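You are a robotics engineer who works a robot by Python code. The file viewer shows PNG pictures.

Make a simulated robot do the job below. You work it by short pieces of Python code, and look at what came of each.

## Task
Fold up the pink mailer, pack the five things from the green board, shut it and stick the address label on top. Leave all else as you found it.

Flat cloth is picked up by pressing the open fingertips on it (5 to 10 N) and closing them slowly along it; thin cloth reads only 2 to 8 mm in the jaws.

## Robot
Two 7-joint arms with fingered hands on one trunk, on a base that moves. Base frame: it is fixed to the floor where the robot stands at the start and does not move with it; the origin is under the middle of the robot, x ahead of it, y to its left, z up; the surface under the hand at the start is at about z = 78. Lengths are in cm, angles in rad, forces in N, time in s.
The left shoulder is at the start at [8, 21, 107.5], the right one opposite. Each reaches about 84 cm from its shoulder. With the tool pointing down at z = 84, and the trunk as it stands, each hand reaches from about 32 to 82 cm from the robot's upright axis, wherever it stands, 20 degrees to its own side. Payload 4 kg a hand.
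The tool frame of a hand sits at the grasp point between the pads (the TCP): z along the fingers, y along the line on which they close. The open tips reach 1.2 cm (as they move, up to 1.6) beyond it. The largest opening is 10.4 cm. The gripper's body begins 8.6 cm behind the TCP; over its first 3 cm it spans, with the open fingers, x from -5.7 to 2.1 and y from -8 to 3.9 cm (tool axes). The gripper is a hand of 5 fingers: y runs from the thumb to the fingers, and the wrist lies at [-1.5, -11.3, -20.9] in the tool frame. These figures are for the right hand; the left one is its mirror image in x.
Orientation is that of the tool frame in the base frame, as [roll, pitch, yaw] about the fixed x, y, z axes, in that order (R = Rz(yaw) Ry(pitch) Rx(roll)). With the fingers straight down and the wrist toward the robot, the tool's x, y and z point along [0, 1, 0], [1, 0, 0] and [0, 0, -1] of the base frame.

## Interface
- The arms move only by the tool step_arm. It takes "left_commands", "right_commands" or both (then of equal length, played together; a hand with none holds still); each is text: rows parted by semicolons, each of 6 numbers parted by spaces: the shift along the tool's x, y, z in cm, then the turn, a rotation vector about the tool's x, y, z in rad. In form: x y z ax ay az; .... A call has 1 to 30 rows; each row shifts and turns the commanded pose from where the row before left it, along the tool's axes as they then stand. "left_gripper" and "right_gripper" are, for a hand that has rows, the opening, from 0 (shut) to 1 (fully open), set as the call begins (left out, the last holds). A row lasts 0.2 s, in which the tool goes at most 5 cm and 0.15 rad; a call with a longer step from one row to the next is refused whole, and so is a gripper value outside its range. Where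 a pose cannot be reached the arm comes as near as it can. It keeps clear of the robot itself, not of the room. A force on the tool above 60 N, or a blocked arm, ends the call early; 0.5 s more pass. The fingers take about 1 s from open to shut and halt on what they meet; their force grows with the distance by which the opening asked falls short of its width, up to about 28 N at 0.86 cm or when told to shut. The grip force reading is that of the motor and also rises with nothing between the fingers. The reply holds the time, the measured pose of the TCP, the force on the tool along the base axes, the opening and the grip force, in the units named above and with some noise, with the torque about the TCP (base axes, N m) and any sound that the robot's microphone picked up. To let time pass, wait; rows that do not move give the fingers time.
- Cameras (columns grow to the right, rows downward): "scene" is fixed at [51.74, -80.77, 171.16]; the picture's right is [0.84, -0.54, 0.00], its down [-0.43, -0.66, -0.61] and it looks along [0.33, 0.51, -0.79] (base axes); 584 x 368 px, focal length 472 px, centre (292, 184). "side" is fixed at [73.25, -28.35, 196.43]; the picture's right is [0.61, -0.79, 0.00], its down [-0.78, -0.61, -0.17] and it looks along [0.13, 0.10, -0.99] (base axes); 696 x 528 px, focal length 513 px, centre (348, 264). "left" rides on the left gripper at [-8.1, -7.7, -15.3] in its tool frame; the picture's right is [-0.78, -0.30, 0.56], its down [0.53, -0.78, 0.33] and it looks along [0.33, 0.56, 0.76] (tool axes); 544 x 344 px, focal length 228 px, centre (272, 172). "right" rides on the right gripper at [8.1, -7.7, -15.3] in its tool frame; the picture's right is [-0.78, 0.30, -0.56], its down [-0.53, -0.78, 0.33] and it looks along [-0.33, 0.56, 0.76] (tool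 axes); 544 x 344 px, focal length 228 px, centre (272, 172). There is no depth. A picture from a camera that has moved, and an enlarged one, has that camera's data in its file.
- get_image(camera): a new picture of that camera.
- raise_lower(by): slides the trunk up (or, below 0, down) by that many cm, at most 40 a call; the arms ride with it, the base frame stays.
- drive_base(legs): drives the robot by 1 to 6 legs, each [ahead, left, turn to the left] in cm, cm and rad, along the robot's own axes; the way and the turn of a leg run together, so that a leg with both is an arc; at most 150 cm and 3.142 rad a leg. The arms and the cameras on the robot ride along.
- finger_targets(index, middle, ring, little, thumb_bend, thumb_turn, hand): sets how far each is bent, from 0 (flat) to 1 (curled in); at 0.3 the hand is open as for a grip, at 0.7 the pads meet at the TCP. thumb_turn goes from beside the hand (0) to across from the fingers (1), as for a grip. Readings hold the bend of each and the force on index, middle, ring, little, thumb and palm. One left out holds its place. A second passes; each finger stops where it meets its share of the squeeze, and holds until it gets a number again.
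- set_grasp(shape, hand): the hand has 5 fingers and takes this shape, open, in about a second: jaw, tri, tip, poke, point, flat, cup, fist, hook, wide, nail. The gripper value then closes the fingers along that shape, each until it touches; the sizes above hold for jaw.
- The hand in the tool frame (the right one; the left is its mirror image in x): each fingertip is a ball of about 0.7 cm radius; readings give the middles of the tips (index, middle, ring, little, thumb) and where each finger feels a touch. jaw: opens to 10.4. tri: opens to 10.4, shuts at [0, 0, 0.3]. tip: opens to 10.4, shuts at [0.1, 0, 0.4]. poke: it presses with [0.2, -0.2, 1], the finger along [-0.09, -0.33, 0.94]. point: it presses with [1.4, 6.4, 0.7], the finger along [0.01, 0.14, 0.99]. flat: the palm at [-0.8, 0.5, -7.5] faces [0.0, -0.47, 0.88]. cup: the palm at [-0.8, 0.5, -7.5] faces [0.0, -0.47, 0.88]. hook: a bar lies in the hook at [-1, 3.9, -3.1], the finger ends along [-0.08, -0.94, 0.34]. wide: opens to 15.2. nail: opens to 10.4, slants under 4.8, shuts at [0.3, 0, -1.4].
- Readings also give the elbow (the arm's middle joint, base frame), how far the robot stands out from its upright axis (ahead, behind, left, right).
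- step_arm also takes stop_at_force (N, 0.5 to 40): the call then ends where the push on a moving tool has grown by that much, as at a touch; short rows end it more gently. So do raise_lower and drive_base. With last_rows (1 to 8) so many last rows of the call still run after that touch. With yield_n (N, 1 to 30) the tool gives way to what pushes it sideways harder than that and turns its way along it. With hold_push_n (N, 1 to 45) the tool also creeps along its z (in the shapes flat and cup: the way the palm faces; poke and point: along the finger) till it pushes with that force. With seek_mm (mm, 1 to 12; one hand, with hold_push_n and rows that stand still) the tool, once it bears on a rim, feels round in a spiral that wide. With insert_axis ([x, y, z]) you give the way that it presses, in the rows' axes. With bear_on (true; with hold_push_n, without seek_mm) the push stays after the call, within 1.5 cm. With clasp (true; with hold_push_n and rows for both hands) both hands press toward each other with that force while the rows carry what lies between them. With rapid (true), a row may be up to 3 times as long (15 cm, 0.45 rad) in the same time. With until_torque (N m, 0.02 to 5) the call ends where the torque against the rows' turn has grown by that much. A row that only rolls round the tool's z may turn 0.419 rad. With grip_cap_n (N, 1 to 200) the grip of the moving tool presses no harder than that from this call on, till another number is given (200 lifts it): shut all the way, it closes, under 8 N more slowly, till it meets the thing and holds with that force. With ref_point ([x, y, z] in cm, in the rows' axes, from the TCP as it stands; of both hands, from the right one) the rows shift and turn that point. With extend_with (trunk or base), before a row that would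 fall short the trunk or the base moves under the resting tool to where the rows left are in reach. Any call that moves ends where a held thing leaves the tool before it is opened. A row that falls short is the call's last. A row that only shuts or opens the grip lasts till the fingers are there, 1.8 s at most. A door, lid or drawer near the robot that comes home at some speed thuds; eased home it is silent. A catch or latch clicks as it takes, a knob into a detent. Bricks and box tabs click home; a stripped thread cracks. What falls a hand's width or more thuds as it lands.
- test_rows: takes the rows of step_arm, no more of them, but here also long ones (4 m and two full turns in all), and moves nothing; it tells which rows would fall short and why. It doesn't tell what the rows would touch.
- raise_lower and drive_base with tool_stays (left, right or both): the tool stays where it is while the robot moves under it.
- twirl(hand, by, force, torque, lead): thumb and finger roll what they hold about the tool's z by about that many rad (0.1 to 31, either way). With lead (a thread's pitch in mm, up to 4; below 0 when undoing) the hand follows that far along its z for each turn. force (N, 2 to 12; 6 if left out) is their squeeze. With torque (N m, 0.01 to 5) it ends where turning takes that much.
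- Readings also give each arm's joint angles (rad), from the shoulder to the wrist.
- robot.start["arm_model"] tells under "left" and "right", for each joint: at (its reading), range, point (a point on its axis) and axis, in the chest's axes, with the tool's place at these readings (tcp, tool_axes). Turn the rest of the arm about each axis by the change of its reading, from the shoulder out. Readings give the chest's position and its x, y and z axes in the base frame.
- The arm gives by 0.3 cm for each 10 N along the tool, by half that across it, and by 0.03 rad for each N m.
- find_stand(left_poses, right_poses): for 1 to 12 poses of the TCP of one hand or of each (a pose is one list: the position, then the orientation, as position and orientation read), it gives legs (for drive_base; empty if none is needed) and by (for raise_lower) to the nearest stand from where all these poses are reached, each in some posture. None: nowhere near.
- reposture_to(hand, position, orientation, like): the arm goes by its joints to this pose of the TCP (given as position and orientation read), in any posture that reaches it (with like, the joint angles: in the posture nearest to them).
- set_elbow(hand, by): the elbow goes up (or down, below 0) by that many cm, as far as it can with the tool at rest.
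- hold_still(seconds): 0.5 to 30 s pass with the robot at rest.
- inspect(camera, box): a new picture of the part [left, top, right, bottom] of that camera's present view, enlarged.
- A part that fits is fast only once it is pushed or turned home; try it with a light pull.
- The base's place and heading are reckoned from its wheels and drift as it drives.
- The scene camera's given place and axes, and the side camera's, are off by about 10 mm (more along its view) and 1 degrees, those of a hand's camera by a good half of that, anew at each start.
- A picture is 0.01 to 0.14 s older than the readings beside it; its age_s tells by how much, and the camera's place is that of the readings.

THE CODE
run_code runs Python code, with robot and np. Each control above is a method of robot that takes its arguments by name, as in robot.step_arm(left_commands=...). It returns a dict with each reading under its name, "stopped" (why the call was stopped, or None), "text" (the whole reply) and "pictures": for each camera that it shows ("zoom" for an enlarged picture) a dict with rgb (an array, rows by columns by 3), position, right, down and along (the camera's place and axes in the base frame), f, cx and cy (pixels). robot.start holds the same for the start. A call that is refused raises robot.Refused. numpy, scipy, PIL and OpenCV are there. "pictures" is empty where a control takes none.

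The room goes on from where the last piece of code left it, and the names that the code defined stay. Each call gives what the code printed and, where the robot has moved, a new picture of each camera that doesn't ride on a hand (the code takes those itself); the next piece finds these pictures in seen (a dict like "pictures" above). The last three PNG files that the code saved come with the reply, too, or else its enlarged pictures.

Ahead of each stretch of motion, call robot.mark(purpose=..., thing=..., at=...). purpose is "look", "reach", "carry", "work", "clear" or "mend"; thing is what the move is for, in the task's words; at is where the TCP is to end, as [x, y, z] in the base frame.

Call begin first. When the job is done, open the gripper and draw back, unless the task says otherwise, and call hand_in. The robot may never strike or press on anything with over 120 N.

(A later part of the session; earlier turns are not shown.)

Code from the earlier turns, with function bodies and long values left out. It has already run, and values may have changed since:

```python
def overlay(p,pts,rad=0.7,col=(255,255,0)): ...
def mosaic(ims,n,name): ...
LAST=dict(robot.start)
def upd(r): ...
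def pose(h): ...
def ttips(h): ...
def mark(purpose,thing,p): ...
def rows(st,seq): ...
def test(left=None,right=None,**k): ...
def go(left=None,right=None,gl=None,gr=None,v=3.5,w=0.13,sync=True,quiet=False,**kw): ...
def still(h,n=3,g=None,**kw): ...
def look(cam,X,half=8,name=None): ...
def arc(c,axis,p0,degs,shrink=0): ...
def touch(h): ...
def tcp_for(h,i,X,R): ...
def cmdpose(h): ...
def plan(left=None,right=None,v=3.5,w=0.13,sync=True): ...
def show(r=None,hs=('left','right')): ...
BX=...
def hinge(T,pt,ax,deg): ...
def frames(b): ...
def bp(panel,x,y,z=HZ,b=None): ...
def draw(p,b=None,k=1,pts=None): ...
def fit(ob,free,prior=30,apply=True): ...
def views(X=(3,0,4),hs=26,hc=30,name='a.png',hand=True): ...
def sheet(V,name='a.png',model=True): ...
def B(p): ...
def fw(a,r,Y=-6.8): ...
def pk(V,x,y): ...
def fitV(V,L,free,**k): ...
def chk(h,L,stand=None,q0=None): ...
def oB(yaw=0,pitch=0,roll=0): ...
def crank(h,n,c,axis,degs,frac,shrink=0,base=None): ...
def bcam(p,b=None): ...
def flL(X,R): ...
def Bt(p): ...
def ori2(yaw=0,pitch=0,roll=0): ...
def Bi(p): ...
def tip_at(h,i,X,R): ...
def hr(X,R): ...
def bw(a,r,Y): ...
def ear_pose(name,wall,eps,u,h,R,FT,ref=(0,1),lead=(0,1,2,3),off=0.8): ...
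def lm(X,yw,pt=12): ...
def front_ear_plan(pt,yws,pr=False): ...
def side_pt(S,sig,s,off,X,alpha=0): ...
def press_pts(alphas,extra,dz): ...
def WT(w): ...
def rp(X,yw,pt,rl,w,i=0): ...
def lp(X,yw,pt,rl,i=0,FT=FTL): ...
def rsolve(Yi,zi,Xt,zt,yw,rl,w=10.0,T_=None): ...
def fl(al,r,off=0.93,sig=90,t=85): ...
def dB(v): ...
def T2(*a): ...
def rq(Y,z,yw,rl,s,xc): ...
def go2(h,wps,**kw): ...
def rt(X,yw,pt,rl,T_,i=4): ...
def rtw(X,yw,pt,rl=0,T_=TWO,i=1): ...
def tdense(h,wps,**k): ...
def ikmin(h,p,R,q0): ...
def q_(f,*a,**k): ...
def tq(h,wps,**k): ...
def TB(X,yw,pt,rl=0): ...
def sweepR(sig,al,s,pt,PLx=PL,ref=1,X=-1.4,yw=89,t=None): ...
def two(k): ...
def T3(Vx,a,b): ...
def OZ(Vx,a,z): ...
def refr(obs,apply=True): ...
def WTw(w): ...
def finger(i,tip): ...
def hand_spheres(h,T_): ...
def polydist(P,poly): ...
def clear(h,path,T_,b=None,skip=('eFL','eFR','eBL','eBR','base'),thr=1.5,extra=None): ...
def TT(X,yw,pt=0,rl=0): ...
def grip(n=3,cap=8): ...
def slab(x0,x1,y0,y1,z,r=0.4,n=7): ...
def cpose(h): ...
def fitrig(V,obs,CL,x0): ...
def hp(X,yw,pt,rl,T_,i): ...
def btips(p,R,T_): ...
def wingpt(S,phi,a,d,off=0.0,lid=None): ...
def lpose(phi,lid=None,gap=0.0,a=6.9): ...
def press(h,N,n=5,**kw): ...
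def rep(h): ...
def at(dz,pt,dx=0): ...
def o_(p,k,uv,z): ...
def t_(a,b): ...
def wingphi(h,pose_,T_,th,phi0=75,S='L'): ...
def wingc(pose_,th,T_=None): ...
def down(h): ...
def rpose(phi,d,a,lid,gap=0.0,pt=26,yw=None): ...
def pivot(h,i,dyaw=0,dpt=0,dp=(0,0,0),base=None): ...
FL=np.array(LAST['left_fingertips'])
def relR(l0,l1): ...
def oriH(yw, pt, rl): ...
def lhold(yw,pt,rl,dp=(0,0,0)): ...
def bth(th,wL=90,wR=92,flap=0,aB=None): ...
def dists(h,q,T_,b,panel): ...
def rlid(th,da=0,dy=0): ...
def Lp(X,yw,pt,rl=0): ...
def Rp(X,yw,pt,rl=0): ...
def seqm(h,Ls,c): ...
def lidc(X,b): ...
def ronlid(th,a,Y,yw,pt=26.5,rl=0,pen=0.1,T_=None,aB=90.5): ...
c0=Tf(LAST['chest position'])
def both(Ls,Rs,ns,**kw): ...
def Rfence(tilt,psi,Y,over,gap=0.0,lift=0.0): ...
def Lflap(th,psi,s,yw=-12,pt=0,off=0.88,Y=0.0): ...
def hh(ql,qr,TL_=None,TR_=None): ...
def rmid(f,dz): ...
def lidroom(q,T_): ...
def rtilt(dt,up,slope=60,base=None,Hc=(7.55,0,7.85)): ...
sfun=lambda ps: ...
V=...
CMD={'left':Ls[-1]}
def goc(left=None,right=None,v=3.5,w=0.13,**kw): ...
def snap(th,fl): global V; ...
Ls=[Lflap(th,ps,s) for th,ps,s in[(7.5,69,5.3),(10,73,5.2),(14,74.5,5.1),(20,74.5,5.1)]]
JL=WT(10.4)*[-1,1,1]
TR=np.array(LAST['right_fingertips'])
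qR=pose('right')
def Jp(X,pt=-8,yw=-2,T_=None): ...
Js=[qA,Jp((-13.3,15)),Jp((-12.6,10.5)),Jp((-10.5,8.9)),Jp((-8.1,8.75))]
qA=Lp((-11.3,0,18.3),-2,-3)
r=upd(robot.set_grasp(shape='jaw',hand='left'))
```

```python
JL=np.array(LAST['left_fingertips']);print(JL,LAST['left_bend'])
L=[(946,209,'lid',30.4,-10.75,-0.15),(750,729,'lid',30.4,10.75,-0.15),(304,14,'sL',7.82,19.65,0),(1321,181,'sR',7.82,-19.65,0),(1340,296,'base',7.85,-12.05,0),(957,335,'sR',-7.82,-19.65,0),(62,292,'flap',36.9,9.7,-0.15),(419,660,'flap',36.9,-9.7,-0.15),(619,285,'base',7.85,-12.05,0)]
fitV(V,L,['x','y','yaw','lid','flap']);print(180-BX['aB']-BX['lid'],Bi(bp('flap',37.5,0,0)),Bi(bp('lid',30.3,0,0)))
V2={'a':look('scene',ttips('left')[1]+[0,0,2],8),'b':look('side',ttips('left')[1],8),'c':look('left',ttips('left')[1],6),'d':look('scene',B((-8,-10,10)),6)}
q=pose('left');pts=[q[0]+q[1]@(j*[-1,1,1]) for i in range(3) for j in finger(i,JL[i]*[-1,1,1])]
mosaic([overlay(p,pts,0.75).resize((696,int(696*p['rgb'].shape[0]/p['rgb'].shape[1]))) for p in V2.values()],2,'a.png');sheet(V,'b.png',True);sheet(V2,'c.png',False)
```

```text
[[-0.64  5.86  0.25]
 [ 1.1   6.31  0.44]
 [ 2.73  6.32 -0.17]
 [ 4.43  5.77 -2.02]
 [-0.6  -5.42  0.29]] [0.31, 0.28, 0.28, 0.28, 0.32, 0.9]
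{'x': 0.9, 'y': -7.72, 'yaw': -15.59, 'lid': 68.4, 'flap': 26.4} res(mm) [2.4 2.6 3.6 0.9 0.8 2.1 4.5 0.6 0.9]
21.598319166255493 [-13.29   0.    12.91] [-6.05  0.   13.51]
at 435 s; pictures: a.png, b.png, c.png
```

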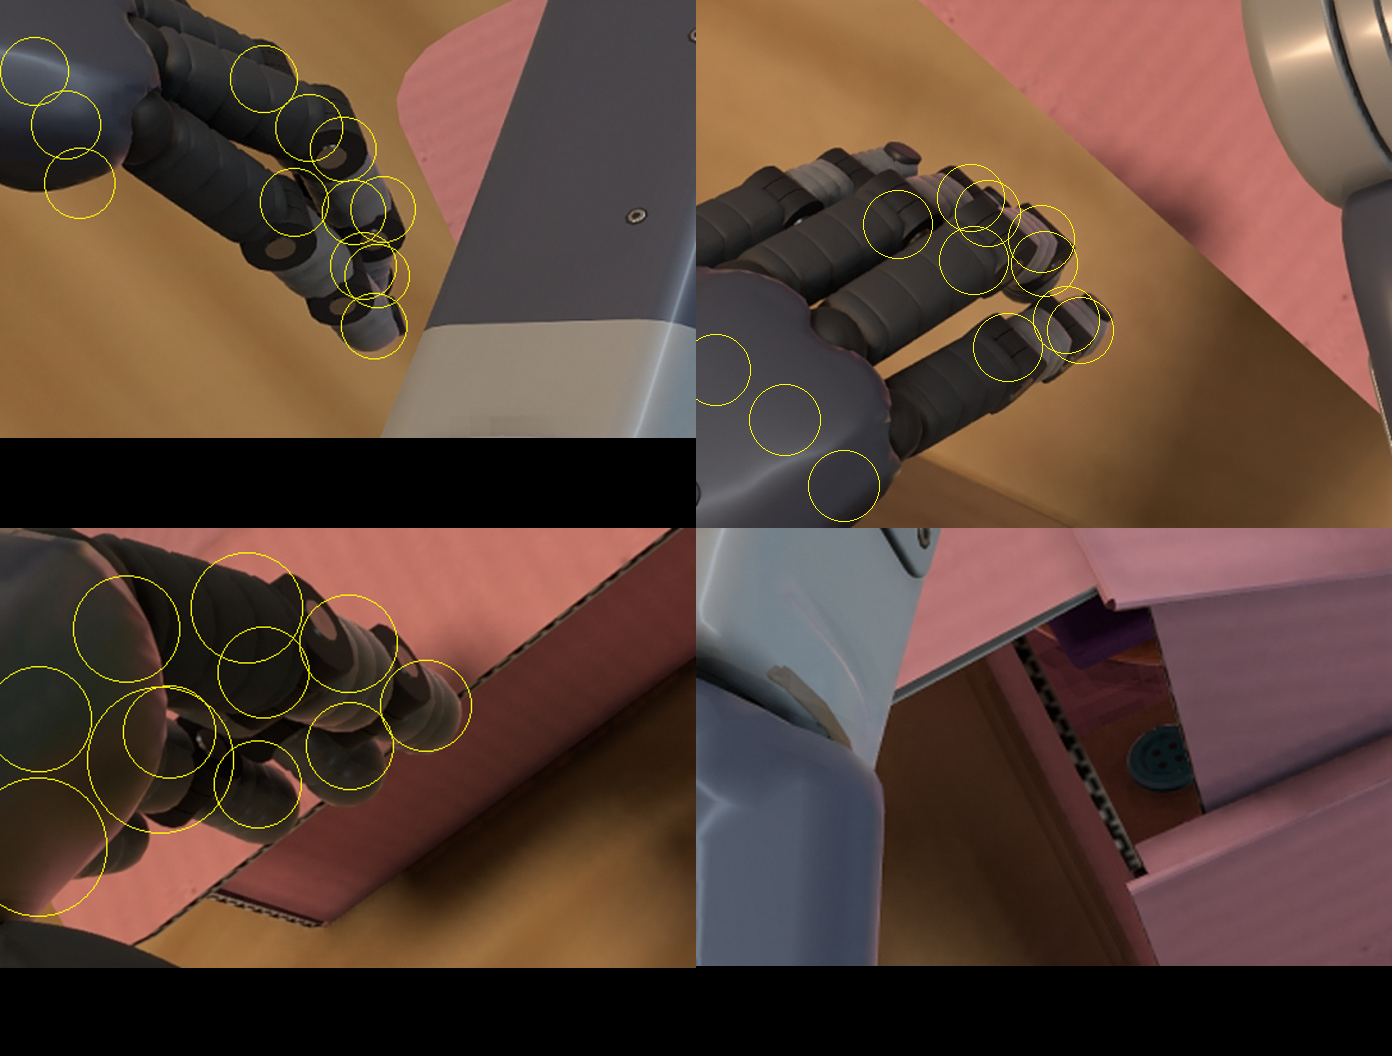

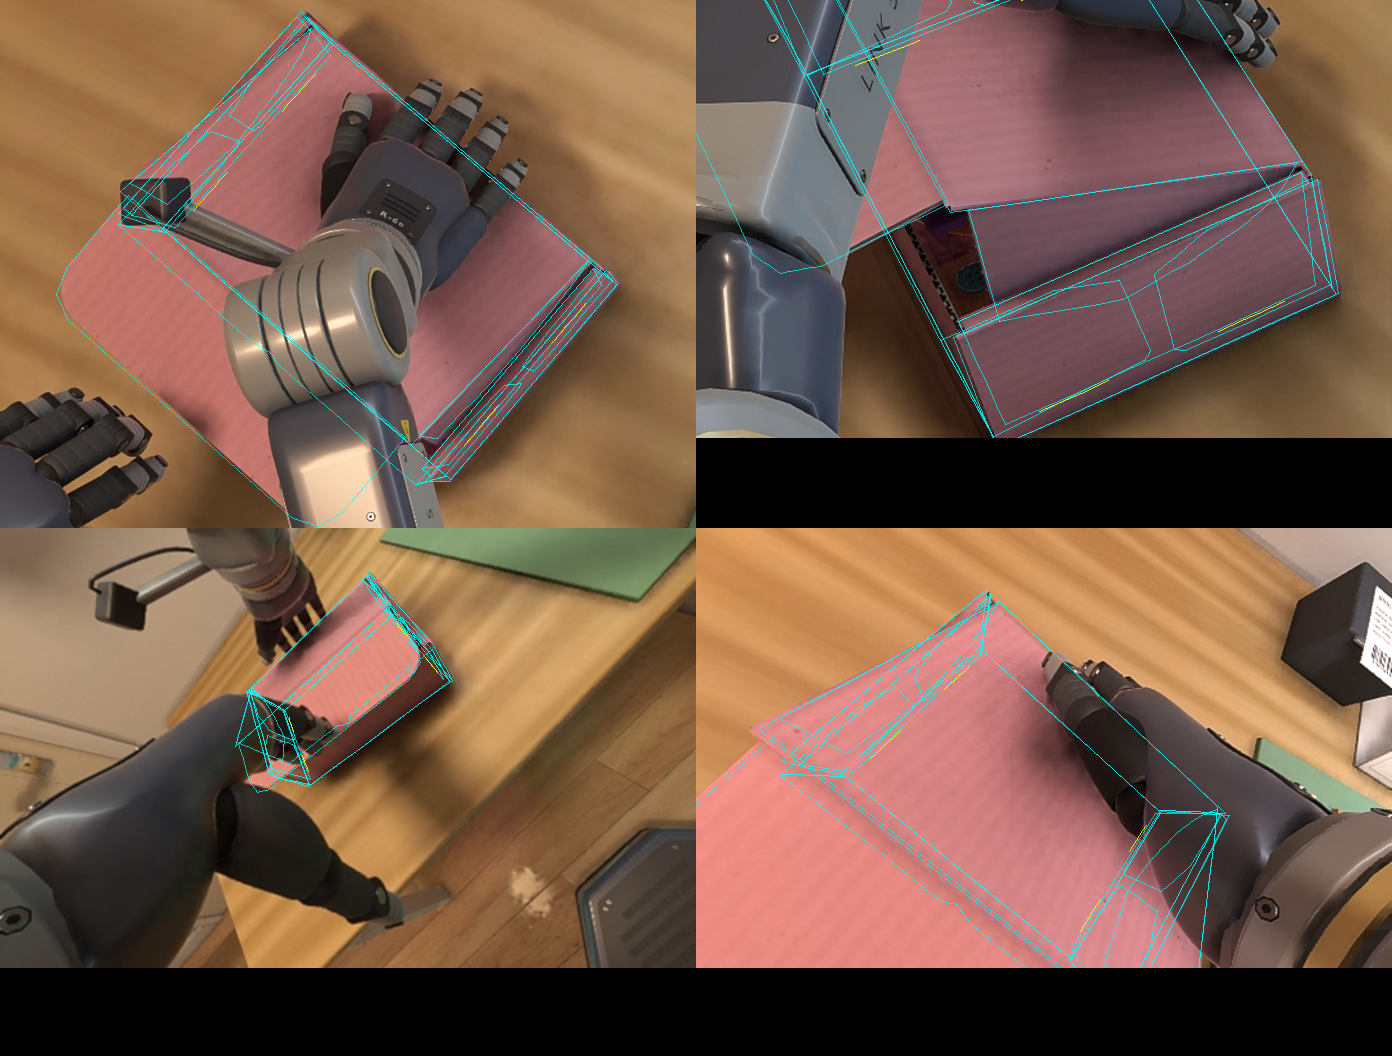

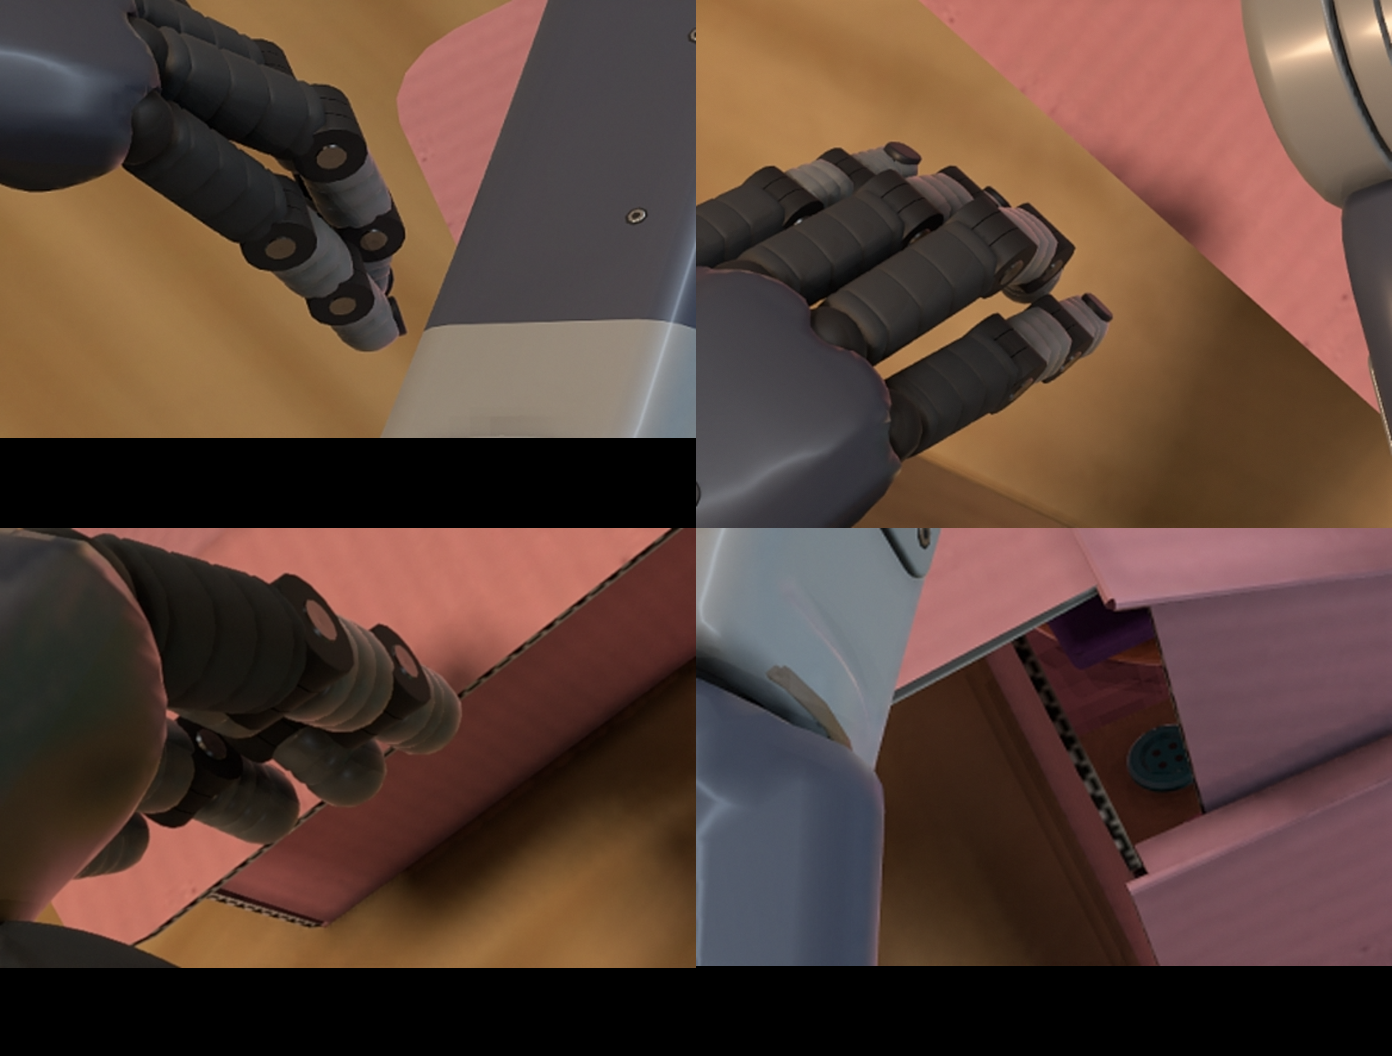

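```python
BX['aF']=89.5
print('PIP',T2(pk(V2,331,157),pk(V2,1012,270)),'DIP',T2(pk(V2,373,240),pk(V2,1058,272)),Bi(ttips('left'))[1])
def edge(th,be):
    t_=np.radians(th);p_=np.radians(be-th);return np.array([7.7-14.85*np.cos(t_)-7.2*np.cos(p_),7.9+14.85*np.sin(t_)-7.2*np.sin(p_)])
def Jq(X,pt=10): return hp((X[0],-0.4,X[1]),-1,pt,0,JL,1)
J0=Jq((-15.2,13.5),7);J1=Jq((-14.6,11.9));JP=[Jq(edge(th,be)+[-0.75,-0.85]) for th,be in[(22,28),(25,45),(28,65)]]
print([btips(*q,JL)[1].round(1).tolist() for q in JP],seqm('left',[J0,J1]+JP,c0))
mark('reach','flap of the pink mailer',J1[0])
r=goc(left=[J0,J1],v=1.5,w=0.08);rep('left')
mark('work','flap of the pink mailer',JP[-1][0])
r=goc(left=JP,v=0.45,stop_at_force=10);rep('left');print(LAST['right_finger forces']);rep('right')
snap(28,62)
```

```text
PIP (array([-14.75,  -0.78,  20.56]), array([2.7, 3.2])) DIP (array([-14.7 ,  -0.87,  17.84]), array([3.3, 4. ])) [-15.05  -0.05  15.98]
[[-14.0, -0.4, 11.9], [-13.3, -0.4, 10.9], [-11.9, -0.4, 9.7]] [np.float64(0.31), np.float64(0.34), np.float64(0.36), np.float64(0.4), np.float64(0.46)]
left t=436.2 [-19.41  -3.48  11.28] ypr [-17.1   9.3   0.2] F [ 1.3 -0.5 -0.4] w 10.06 ff [0.0, 0.1, 0.1, 0.0, 0.0, 0.0] elb [-42.  31.  33.] touch None
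   box F [-1.96  1.65  8.48] touch [] tips [[-14.8, -2.2, 11.9], [-14.8, -0.4, 11.8], [-14.7, 1.2, 12.3], [-15.2, 2.8, 14.1], [-26.5, -1.2, 10.2]]
left t=438.5 [-17.08  -4.12   9.02] ypr [-17.    9.3   0.1] F [-3.8  1.   1.2] w 10.11 ff [0.1, 4.2, 0.1, 0.1, 0.0, 0.0] elb [-40.  30.  32.] touch [(1, array([-10.38,  -5.04,  10.67]))]
   box F [-1.96  1.65  8.48] touch [(1, [-11.6, -0.5, 10.7])] tips [[-12.4, -2.1, 9.6], [-12.6, -0.5, 9.4], [-12.3, 1.2, 10.0], [-12.8, 2.8, 11.8], [-24.2, -1.2, 7.9]]
[1.7, 0.0, 0.2, 1.4, 0.0, 0.0]
   box F [ 0.66 -0.4   4.01] touch [(0, [8.2, 2.8, 7.9]), (3, [8.3, -4.1, 7.8])] tips [[9.2, 3.1, 7.0], [10.3, 1.2, 5.7], [10.0, -1.1, 6.0], [9.0, -4.0, 7.4], [5.7, 4.5, 10.8]]
at 439 s; pictures: scene, side, a.png, b.png
```

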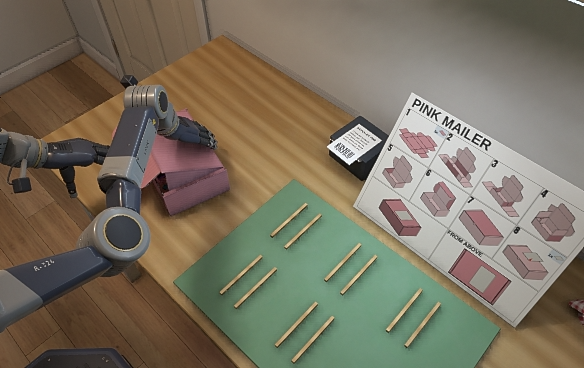

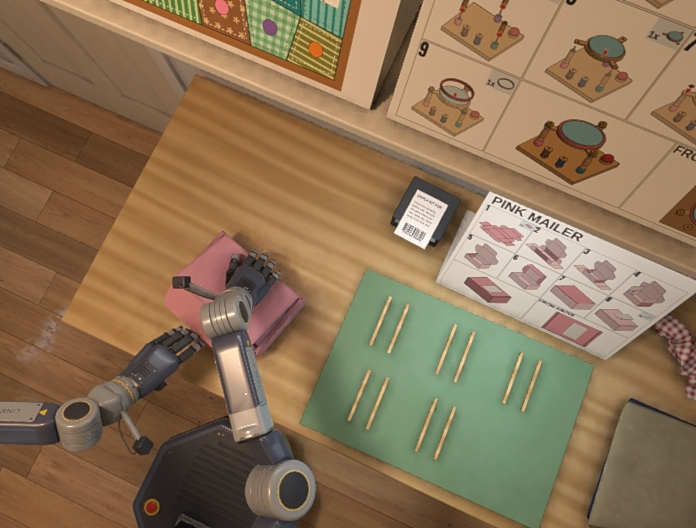

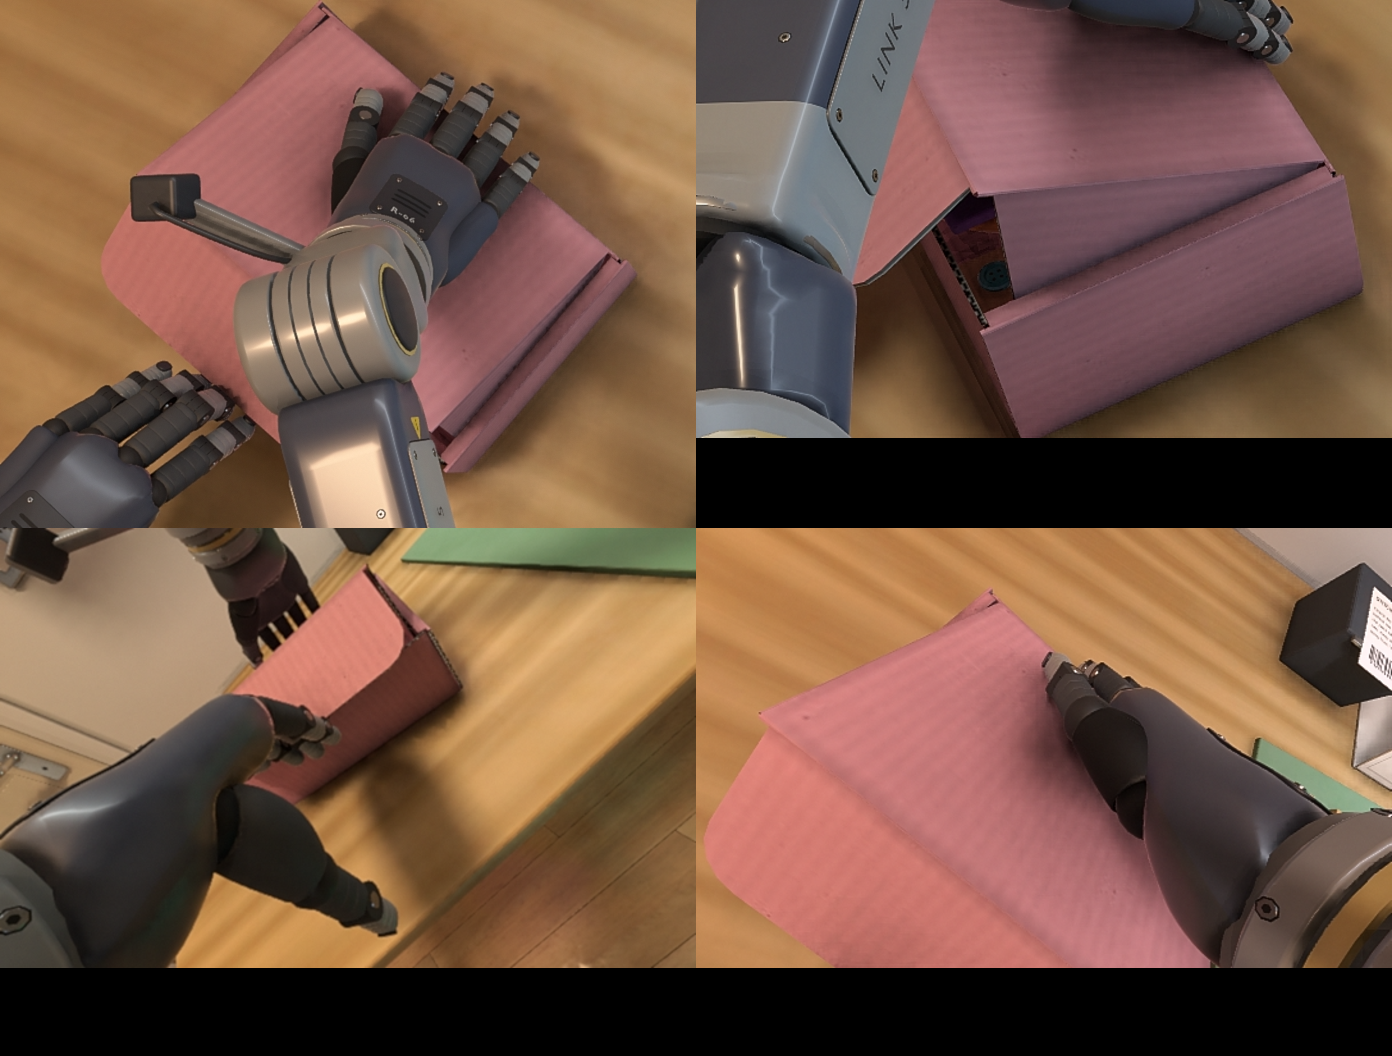

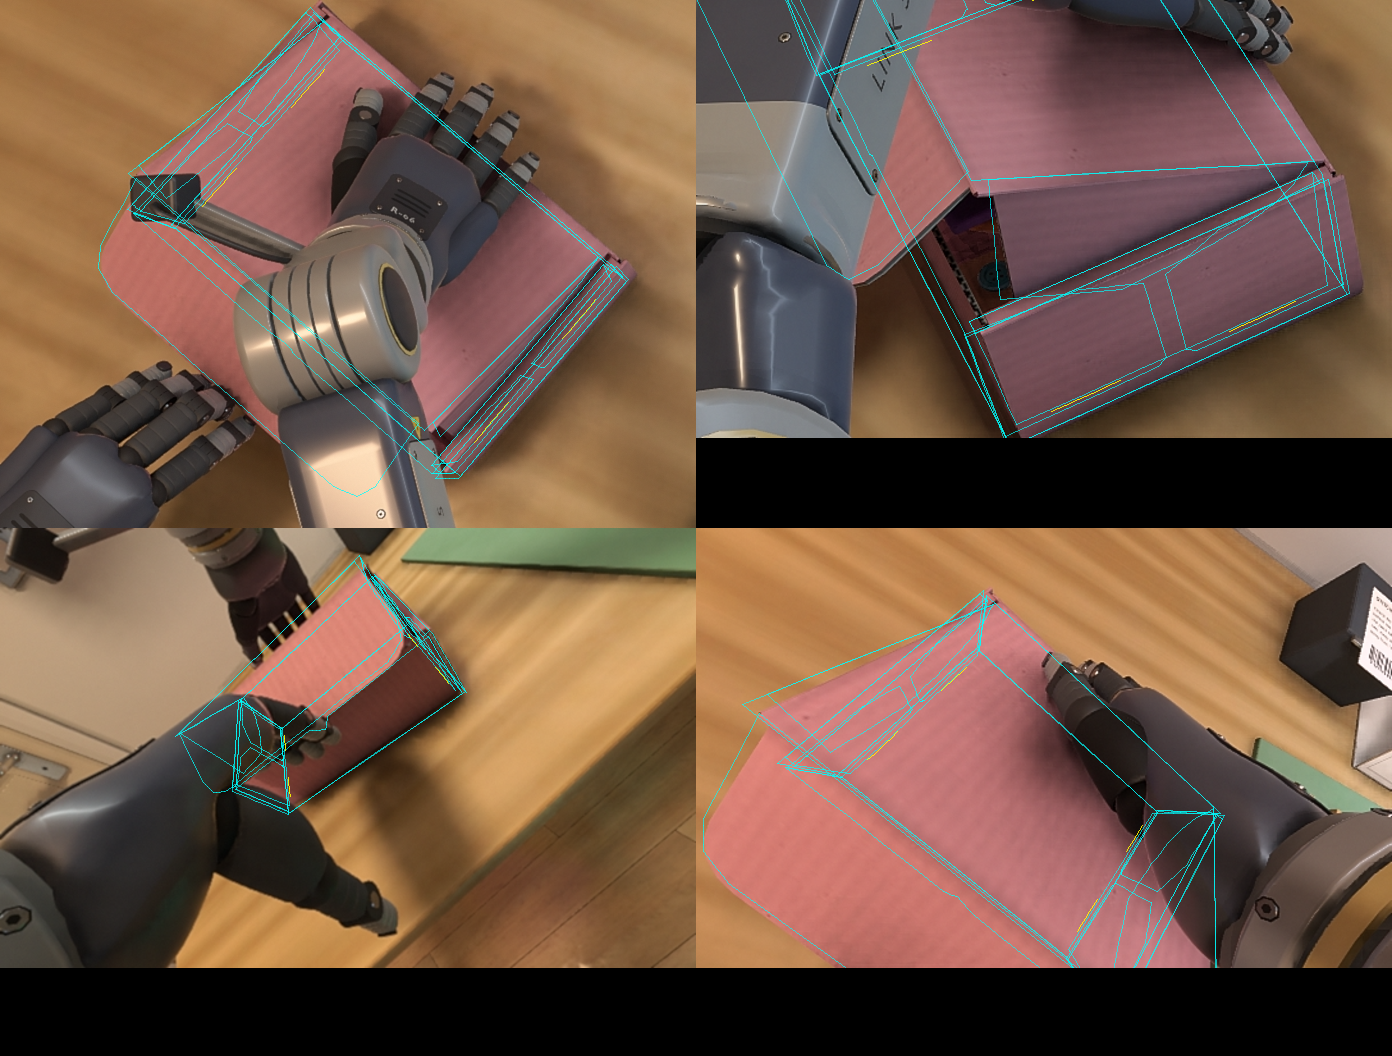

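```python
L=[(975,195,'lid',30.4,-10.75,-0.15),(760,713,'lid',30.4,10.75,-0.15),(320,5,'sL',7.82,19.65,0),(1343,175,'sR',7.82,-19.65,0),(1362,290,'base',7.85,-12.05,0),(981,329,'sR',-7.82,-19.65,0),(102,270,'flap',36.9,9.7,-0.15),(403,644,'flap',36.9,-9.7,-0.15),(635,275,'base',7.85,-12.05,0),(462,690,'base',-7.85,-12.05,0)]
fitV(V,L,['x','y','yaw','lid','flap']);print(180-BX['aB']-BX['lid'],Bi(bp('flap',37.5,0,0)));rep('left');print(btips(*CMD['left'],JL)[1])
JP=[Jq(X) for X in[(-11.3,9.3),(-10.0,9.0),(-8.7,8.9)]]
mark('work','flap of the pink mailer',JP[-1][0])
r=goc(left=JP,v=0.45,stop_at_force=8);rep('left');print(LAST['right_finger forces']);rep('right')
snap(32,93)
```

```text
{'x': 1.44, 'y': -7.82, 'yaw': -15.67, 'lid': 65.86, 'flap': 57.45} res(mm) [3.2 3.  5.  0.6 1.  2.  1.  3.  0.8 3.1]
24.13664976489582 [-11.95   0.    10.14]
   box F [-1.96  1.64  8.48] touch [(1, [-12.1, -0.5, 10.7])] tips [[-13.0, -2.2, 9.6], [-13.1, -0.5, 9.4], [-12.8, 1.2, 10.0], [-13.4, 2.8, 11.8], [-24.7, -1.3, 7.9]]
[-12.46  -0.46   9.69]
left t=440.8 [-13.55  -5.05   8.23] ypr [-17.    9.3   0.2] F [-3.2  0.7  0. ] w 10.07 ff [0.0, 2.8, 0.0, 0.1, 0.0, 0.1] elb [-38.  29.  32.] touch [(1, array([-6.6 , -6.03, 10.07]))]
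   box F [-1.96  1.64  8.48] touch [(1, [-8.2, -0.4, 10.1])] tips [[-9.3, -2.1, 8.8], [-9.3, -0.5, 8.8], [-9.2, 1.2, 9.2], [-9.7, 2.8, 11.0], [-21.0, -1.3, 7.0]]
[1.4, 0.1, 0.0, 2.8, 0.0, 0.0]
   box F [ 0.66 -0.4   4.01] touch [(0, [7.8, 2.6, 7.9]), (3, [7.7, -4.1, 7.8])] tips [[8.7, 3.1, 7.0], [9.8, 1.2, 5.8], [9.6, -1.1, 6.0], [8.3, -4.0, 7.4], [5.3, 4.5, 10.9]]
at 441 s; pictures: scene, side, a.png, b.png
```

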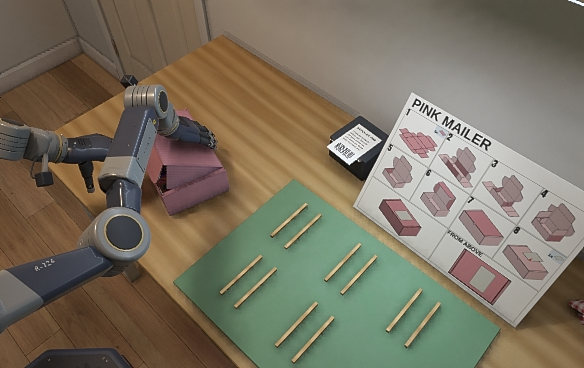

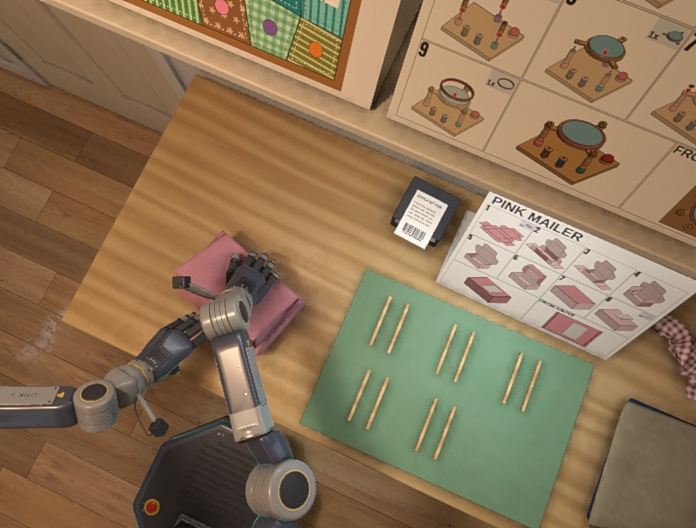

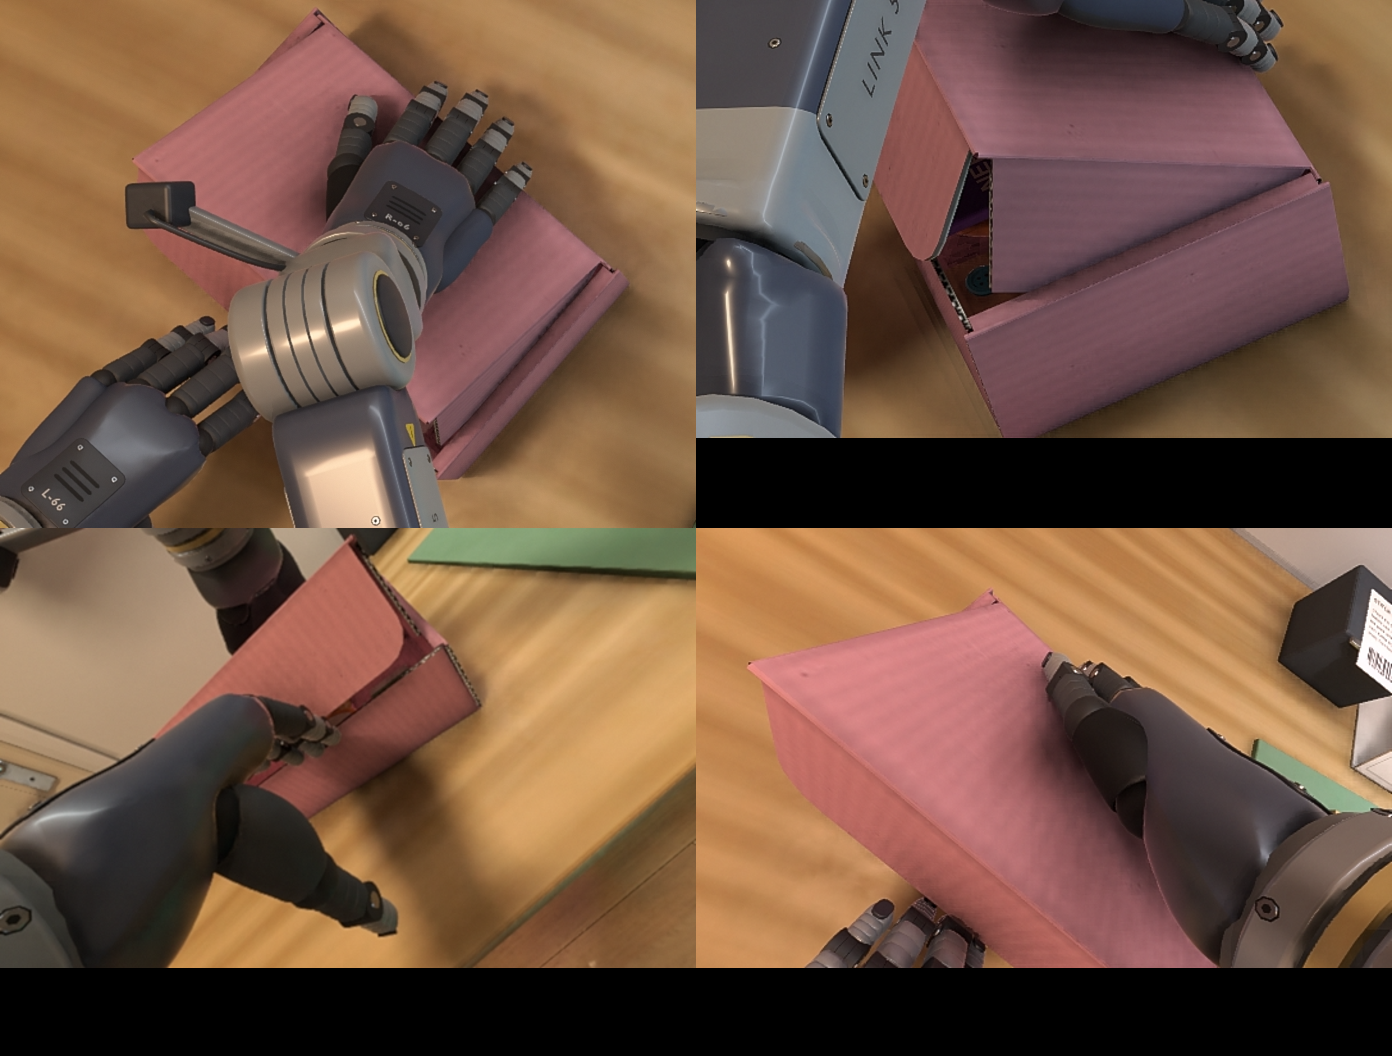

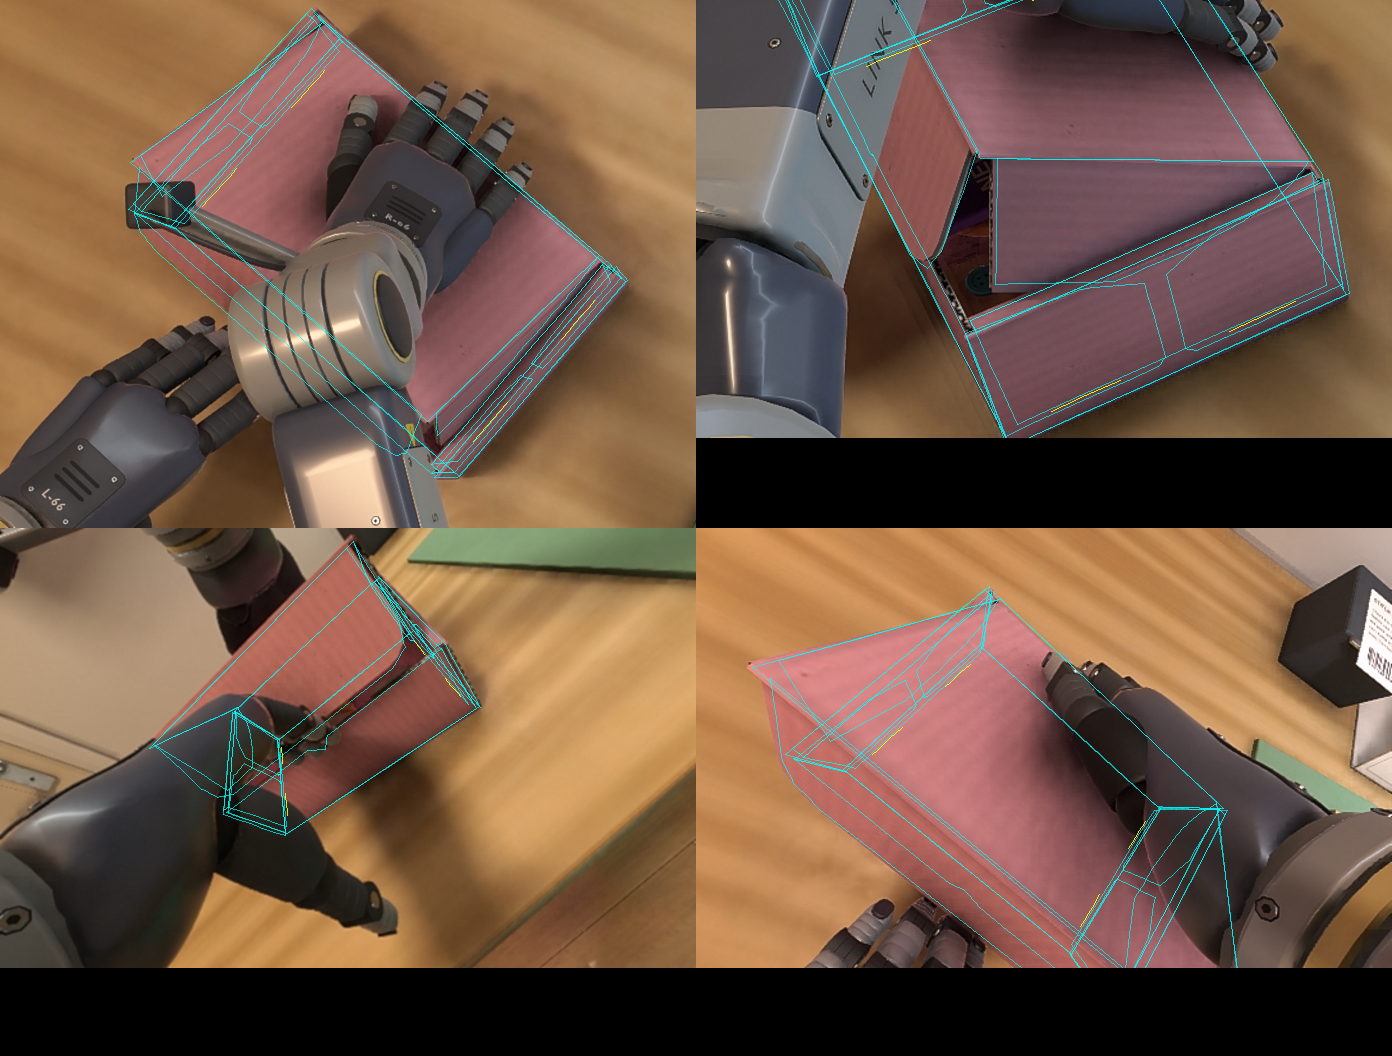

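```python
CMD['right']=cmdpose('right');qR0=CMD['right']
ql=Jq((-7.45,8.85));mark('work','flap of the pink mailer',ql[0])
Hc=(7.7,0,7.85)
r=goc(left=[Jq((-8.0,8.87)),ql],right=[rtilt(-1,0,base=qR0,Hc=Hc),rtilt(-4,0,base=qR0,Hc=Hc)],v=0.3,stop_at_force=8);rep('left');rep('right')
snap(31,102)
V2={'a':look('scene',B((-7.5,-9,9)),5),'b':look('left',B((-7.5,-7,8.5)),6),'c':look('right',B((-7.5,5,9)),8),'d':look('side',B((-7.5,7,9)),6)};sheet(V2,'c.png',False)
```

```text
left t=442.3 [-12.24  -5.34   8.18] ypr [-17.    9.3   0.2] F [-2.9  1.3 -0.4] w 10.07 ff [0.1, 2.9, 0.0, 0.0, 0.0, 0.0] elb [-37.  27.  32.] touch [(1, array([-5.14, -6.31, 10.23]))]
right t=442.3 [ 0.44 -7.82  6.81] ypr [ -1.5 -13.9  10.7] F [ 3.5 -0.1  0.9] w 9.61 ff [1.2, 0.0, 0.0, 1.6, 0.5, 0.0] elb [-27. -35.  27.] touch [(0, array([ 9.49, -7.32,  7.78])), (3, array([  7.55, -13.98,   7.83])), (4, array([ 6.86, -4.83, 10.02]))]
   box F [-1.96  1.64  8.48] touch [(1, [-6.7, -0.3, 10.2])] tips [[-8.0, -2.1, 8.8], [-7.9, -0.3, 8.8], [-7.8, 1.3, 9.2], [-8.4, 2.9, 11.0], [-19.8, -1.1, 7.0]]
   box F [ 0.66 -0.4   4.01] touch [(0, [7.6, 2.7, 7.8]), (3, [7.5, -4.3, 7.8]), (4, [4.4, 4.3, 10.0])] tips [[8.5, 2.9, 7.1], [9.7, 1.0, 6.0], [9.5, -1.4, 6.2], [8.3, -4.1, 7.5], [4.9, 4.4, 10.6]]
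at 442 s; pictures: scene, side, a.png, b.png, c.png
```

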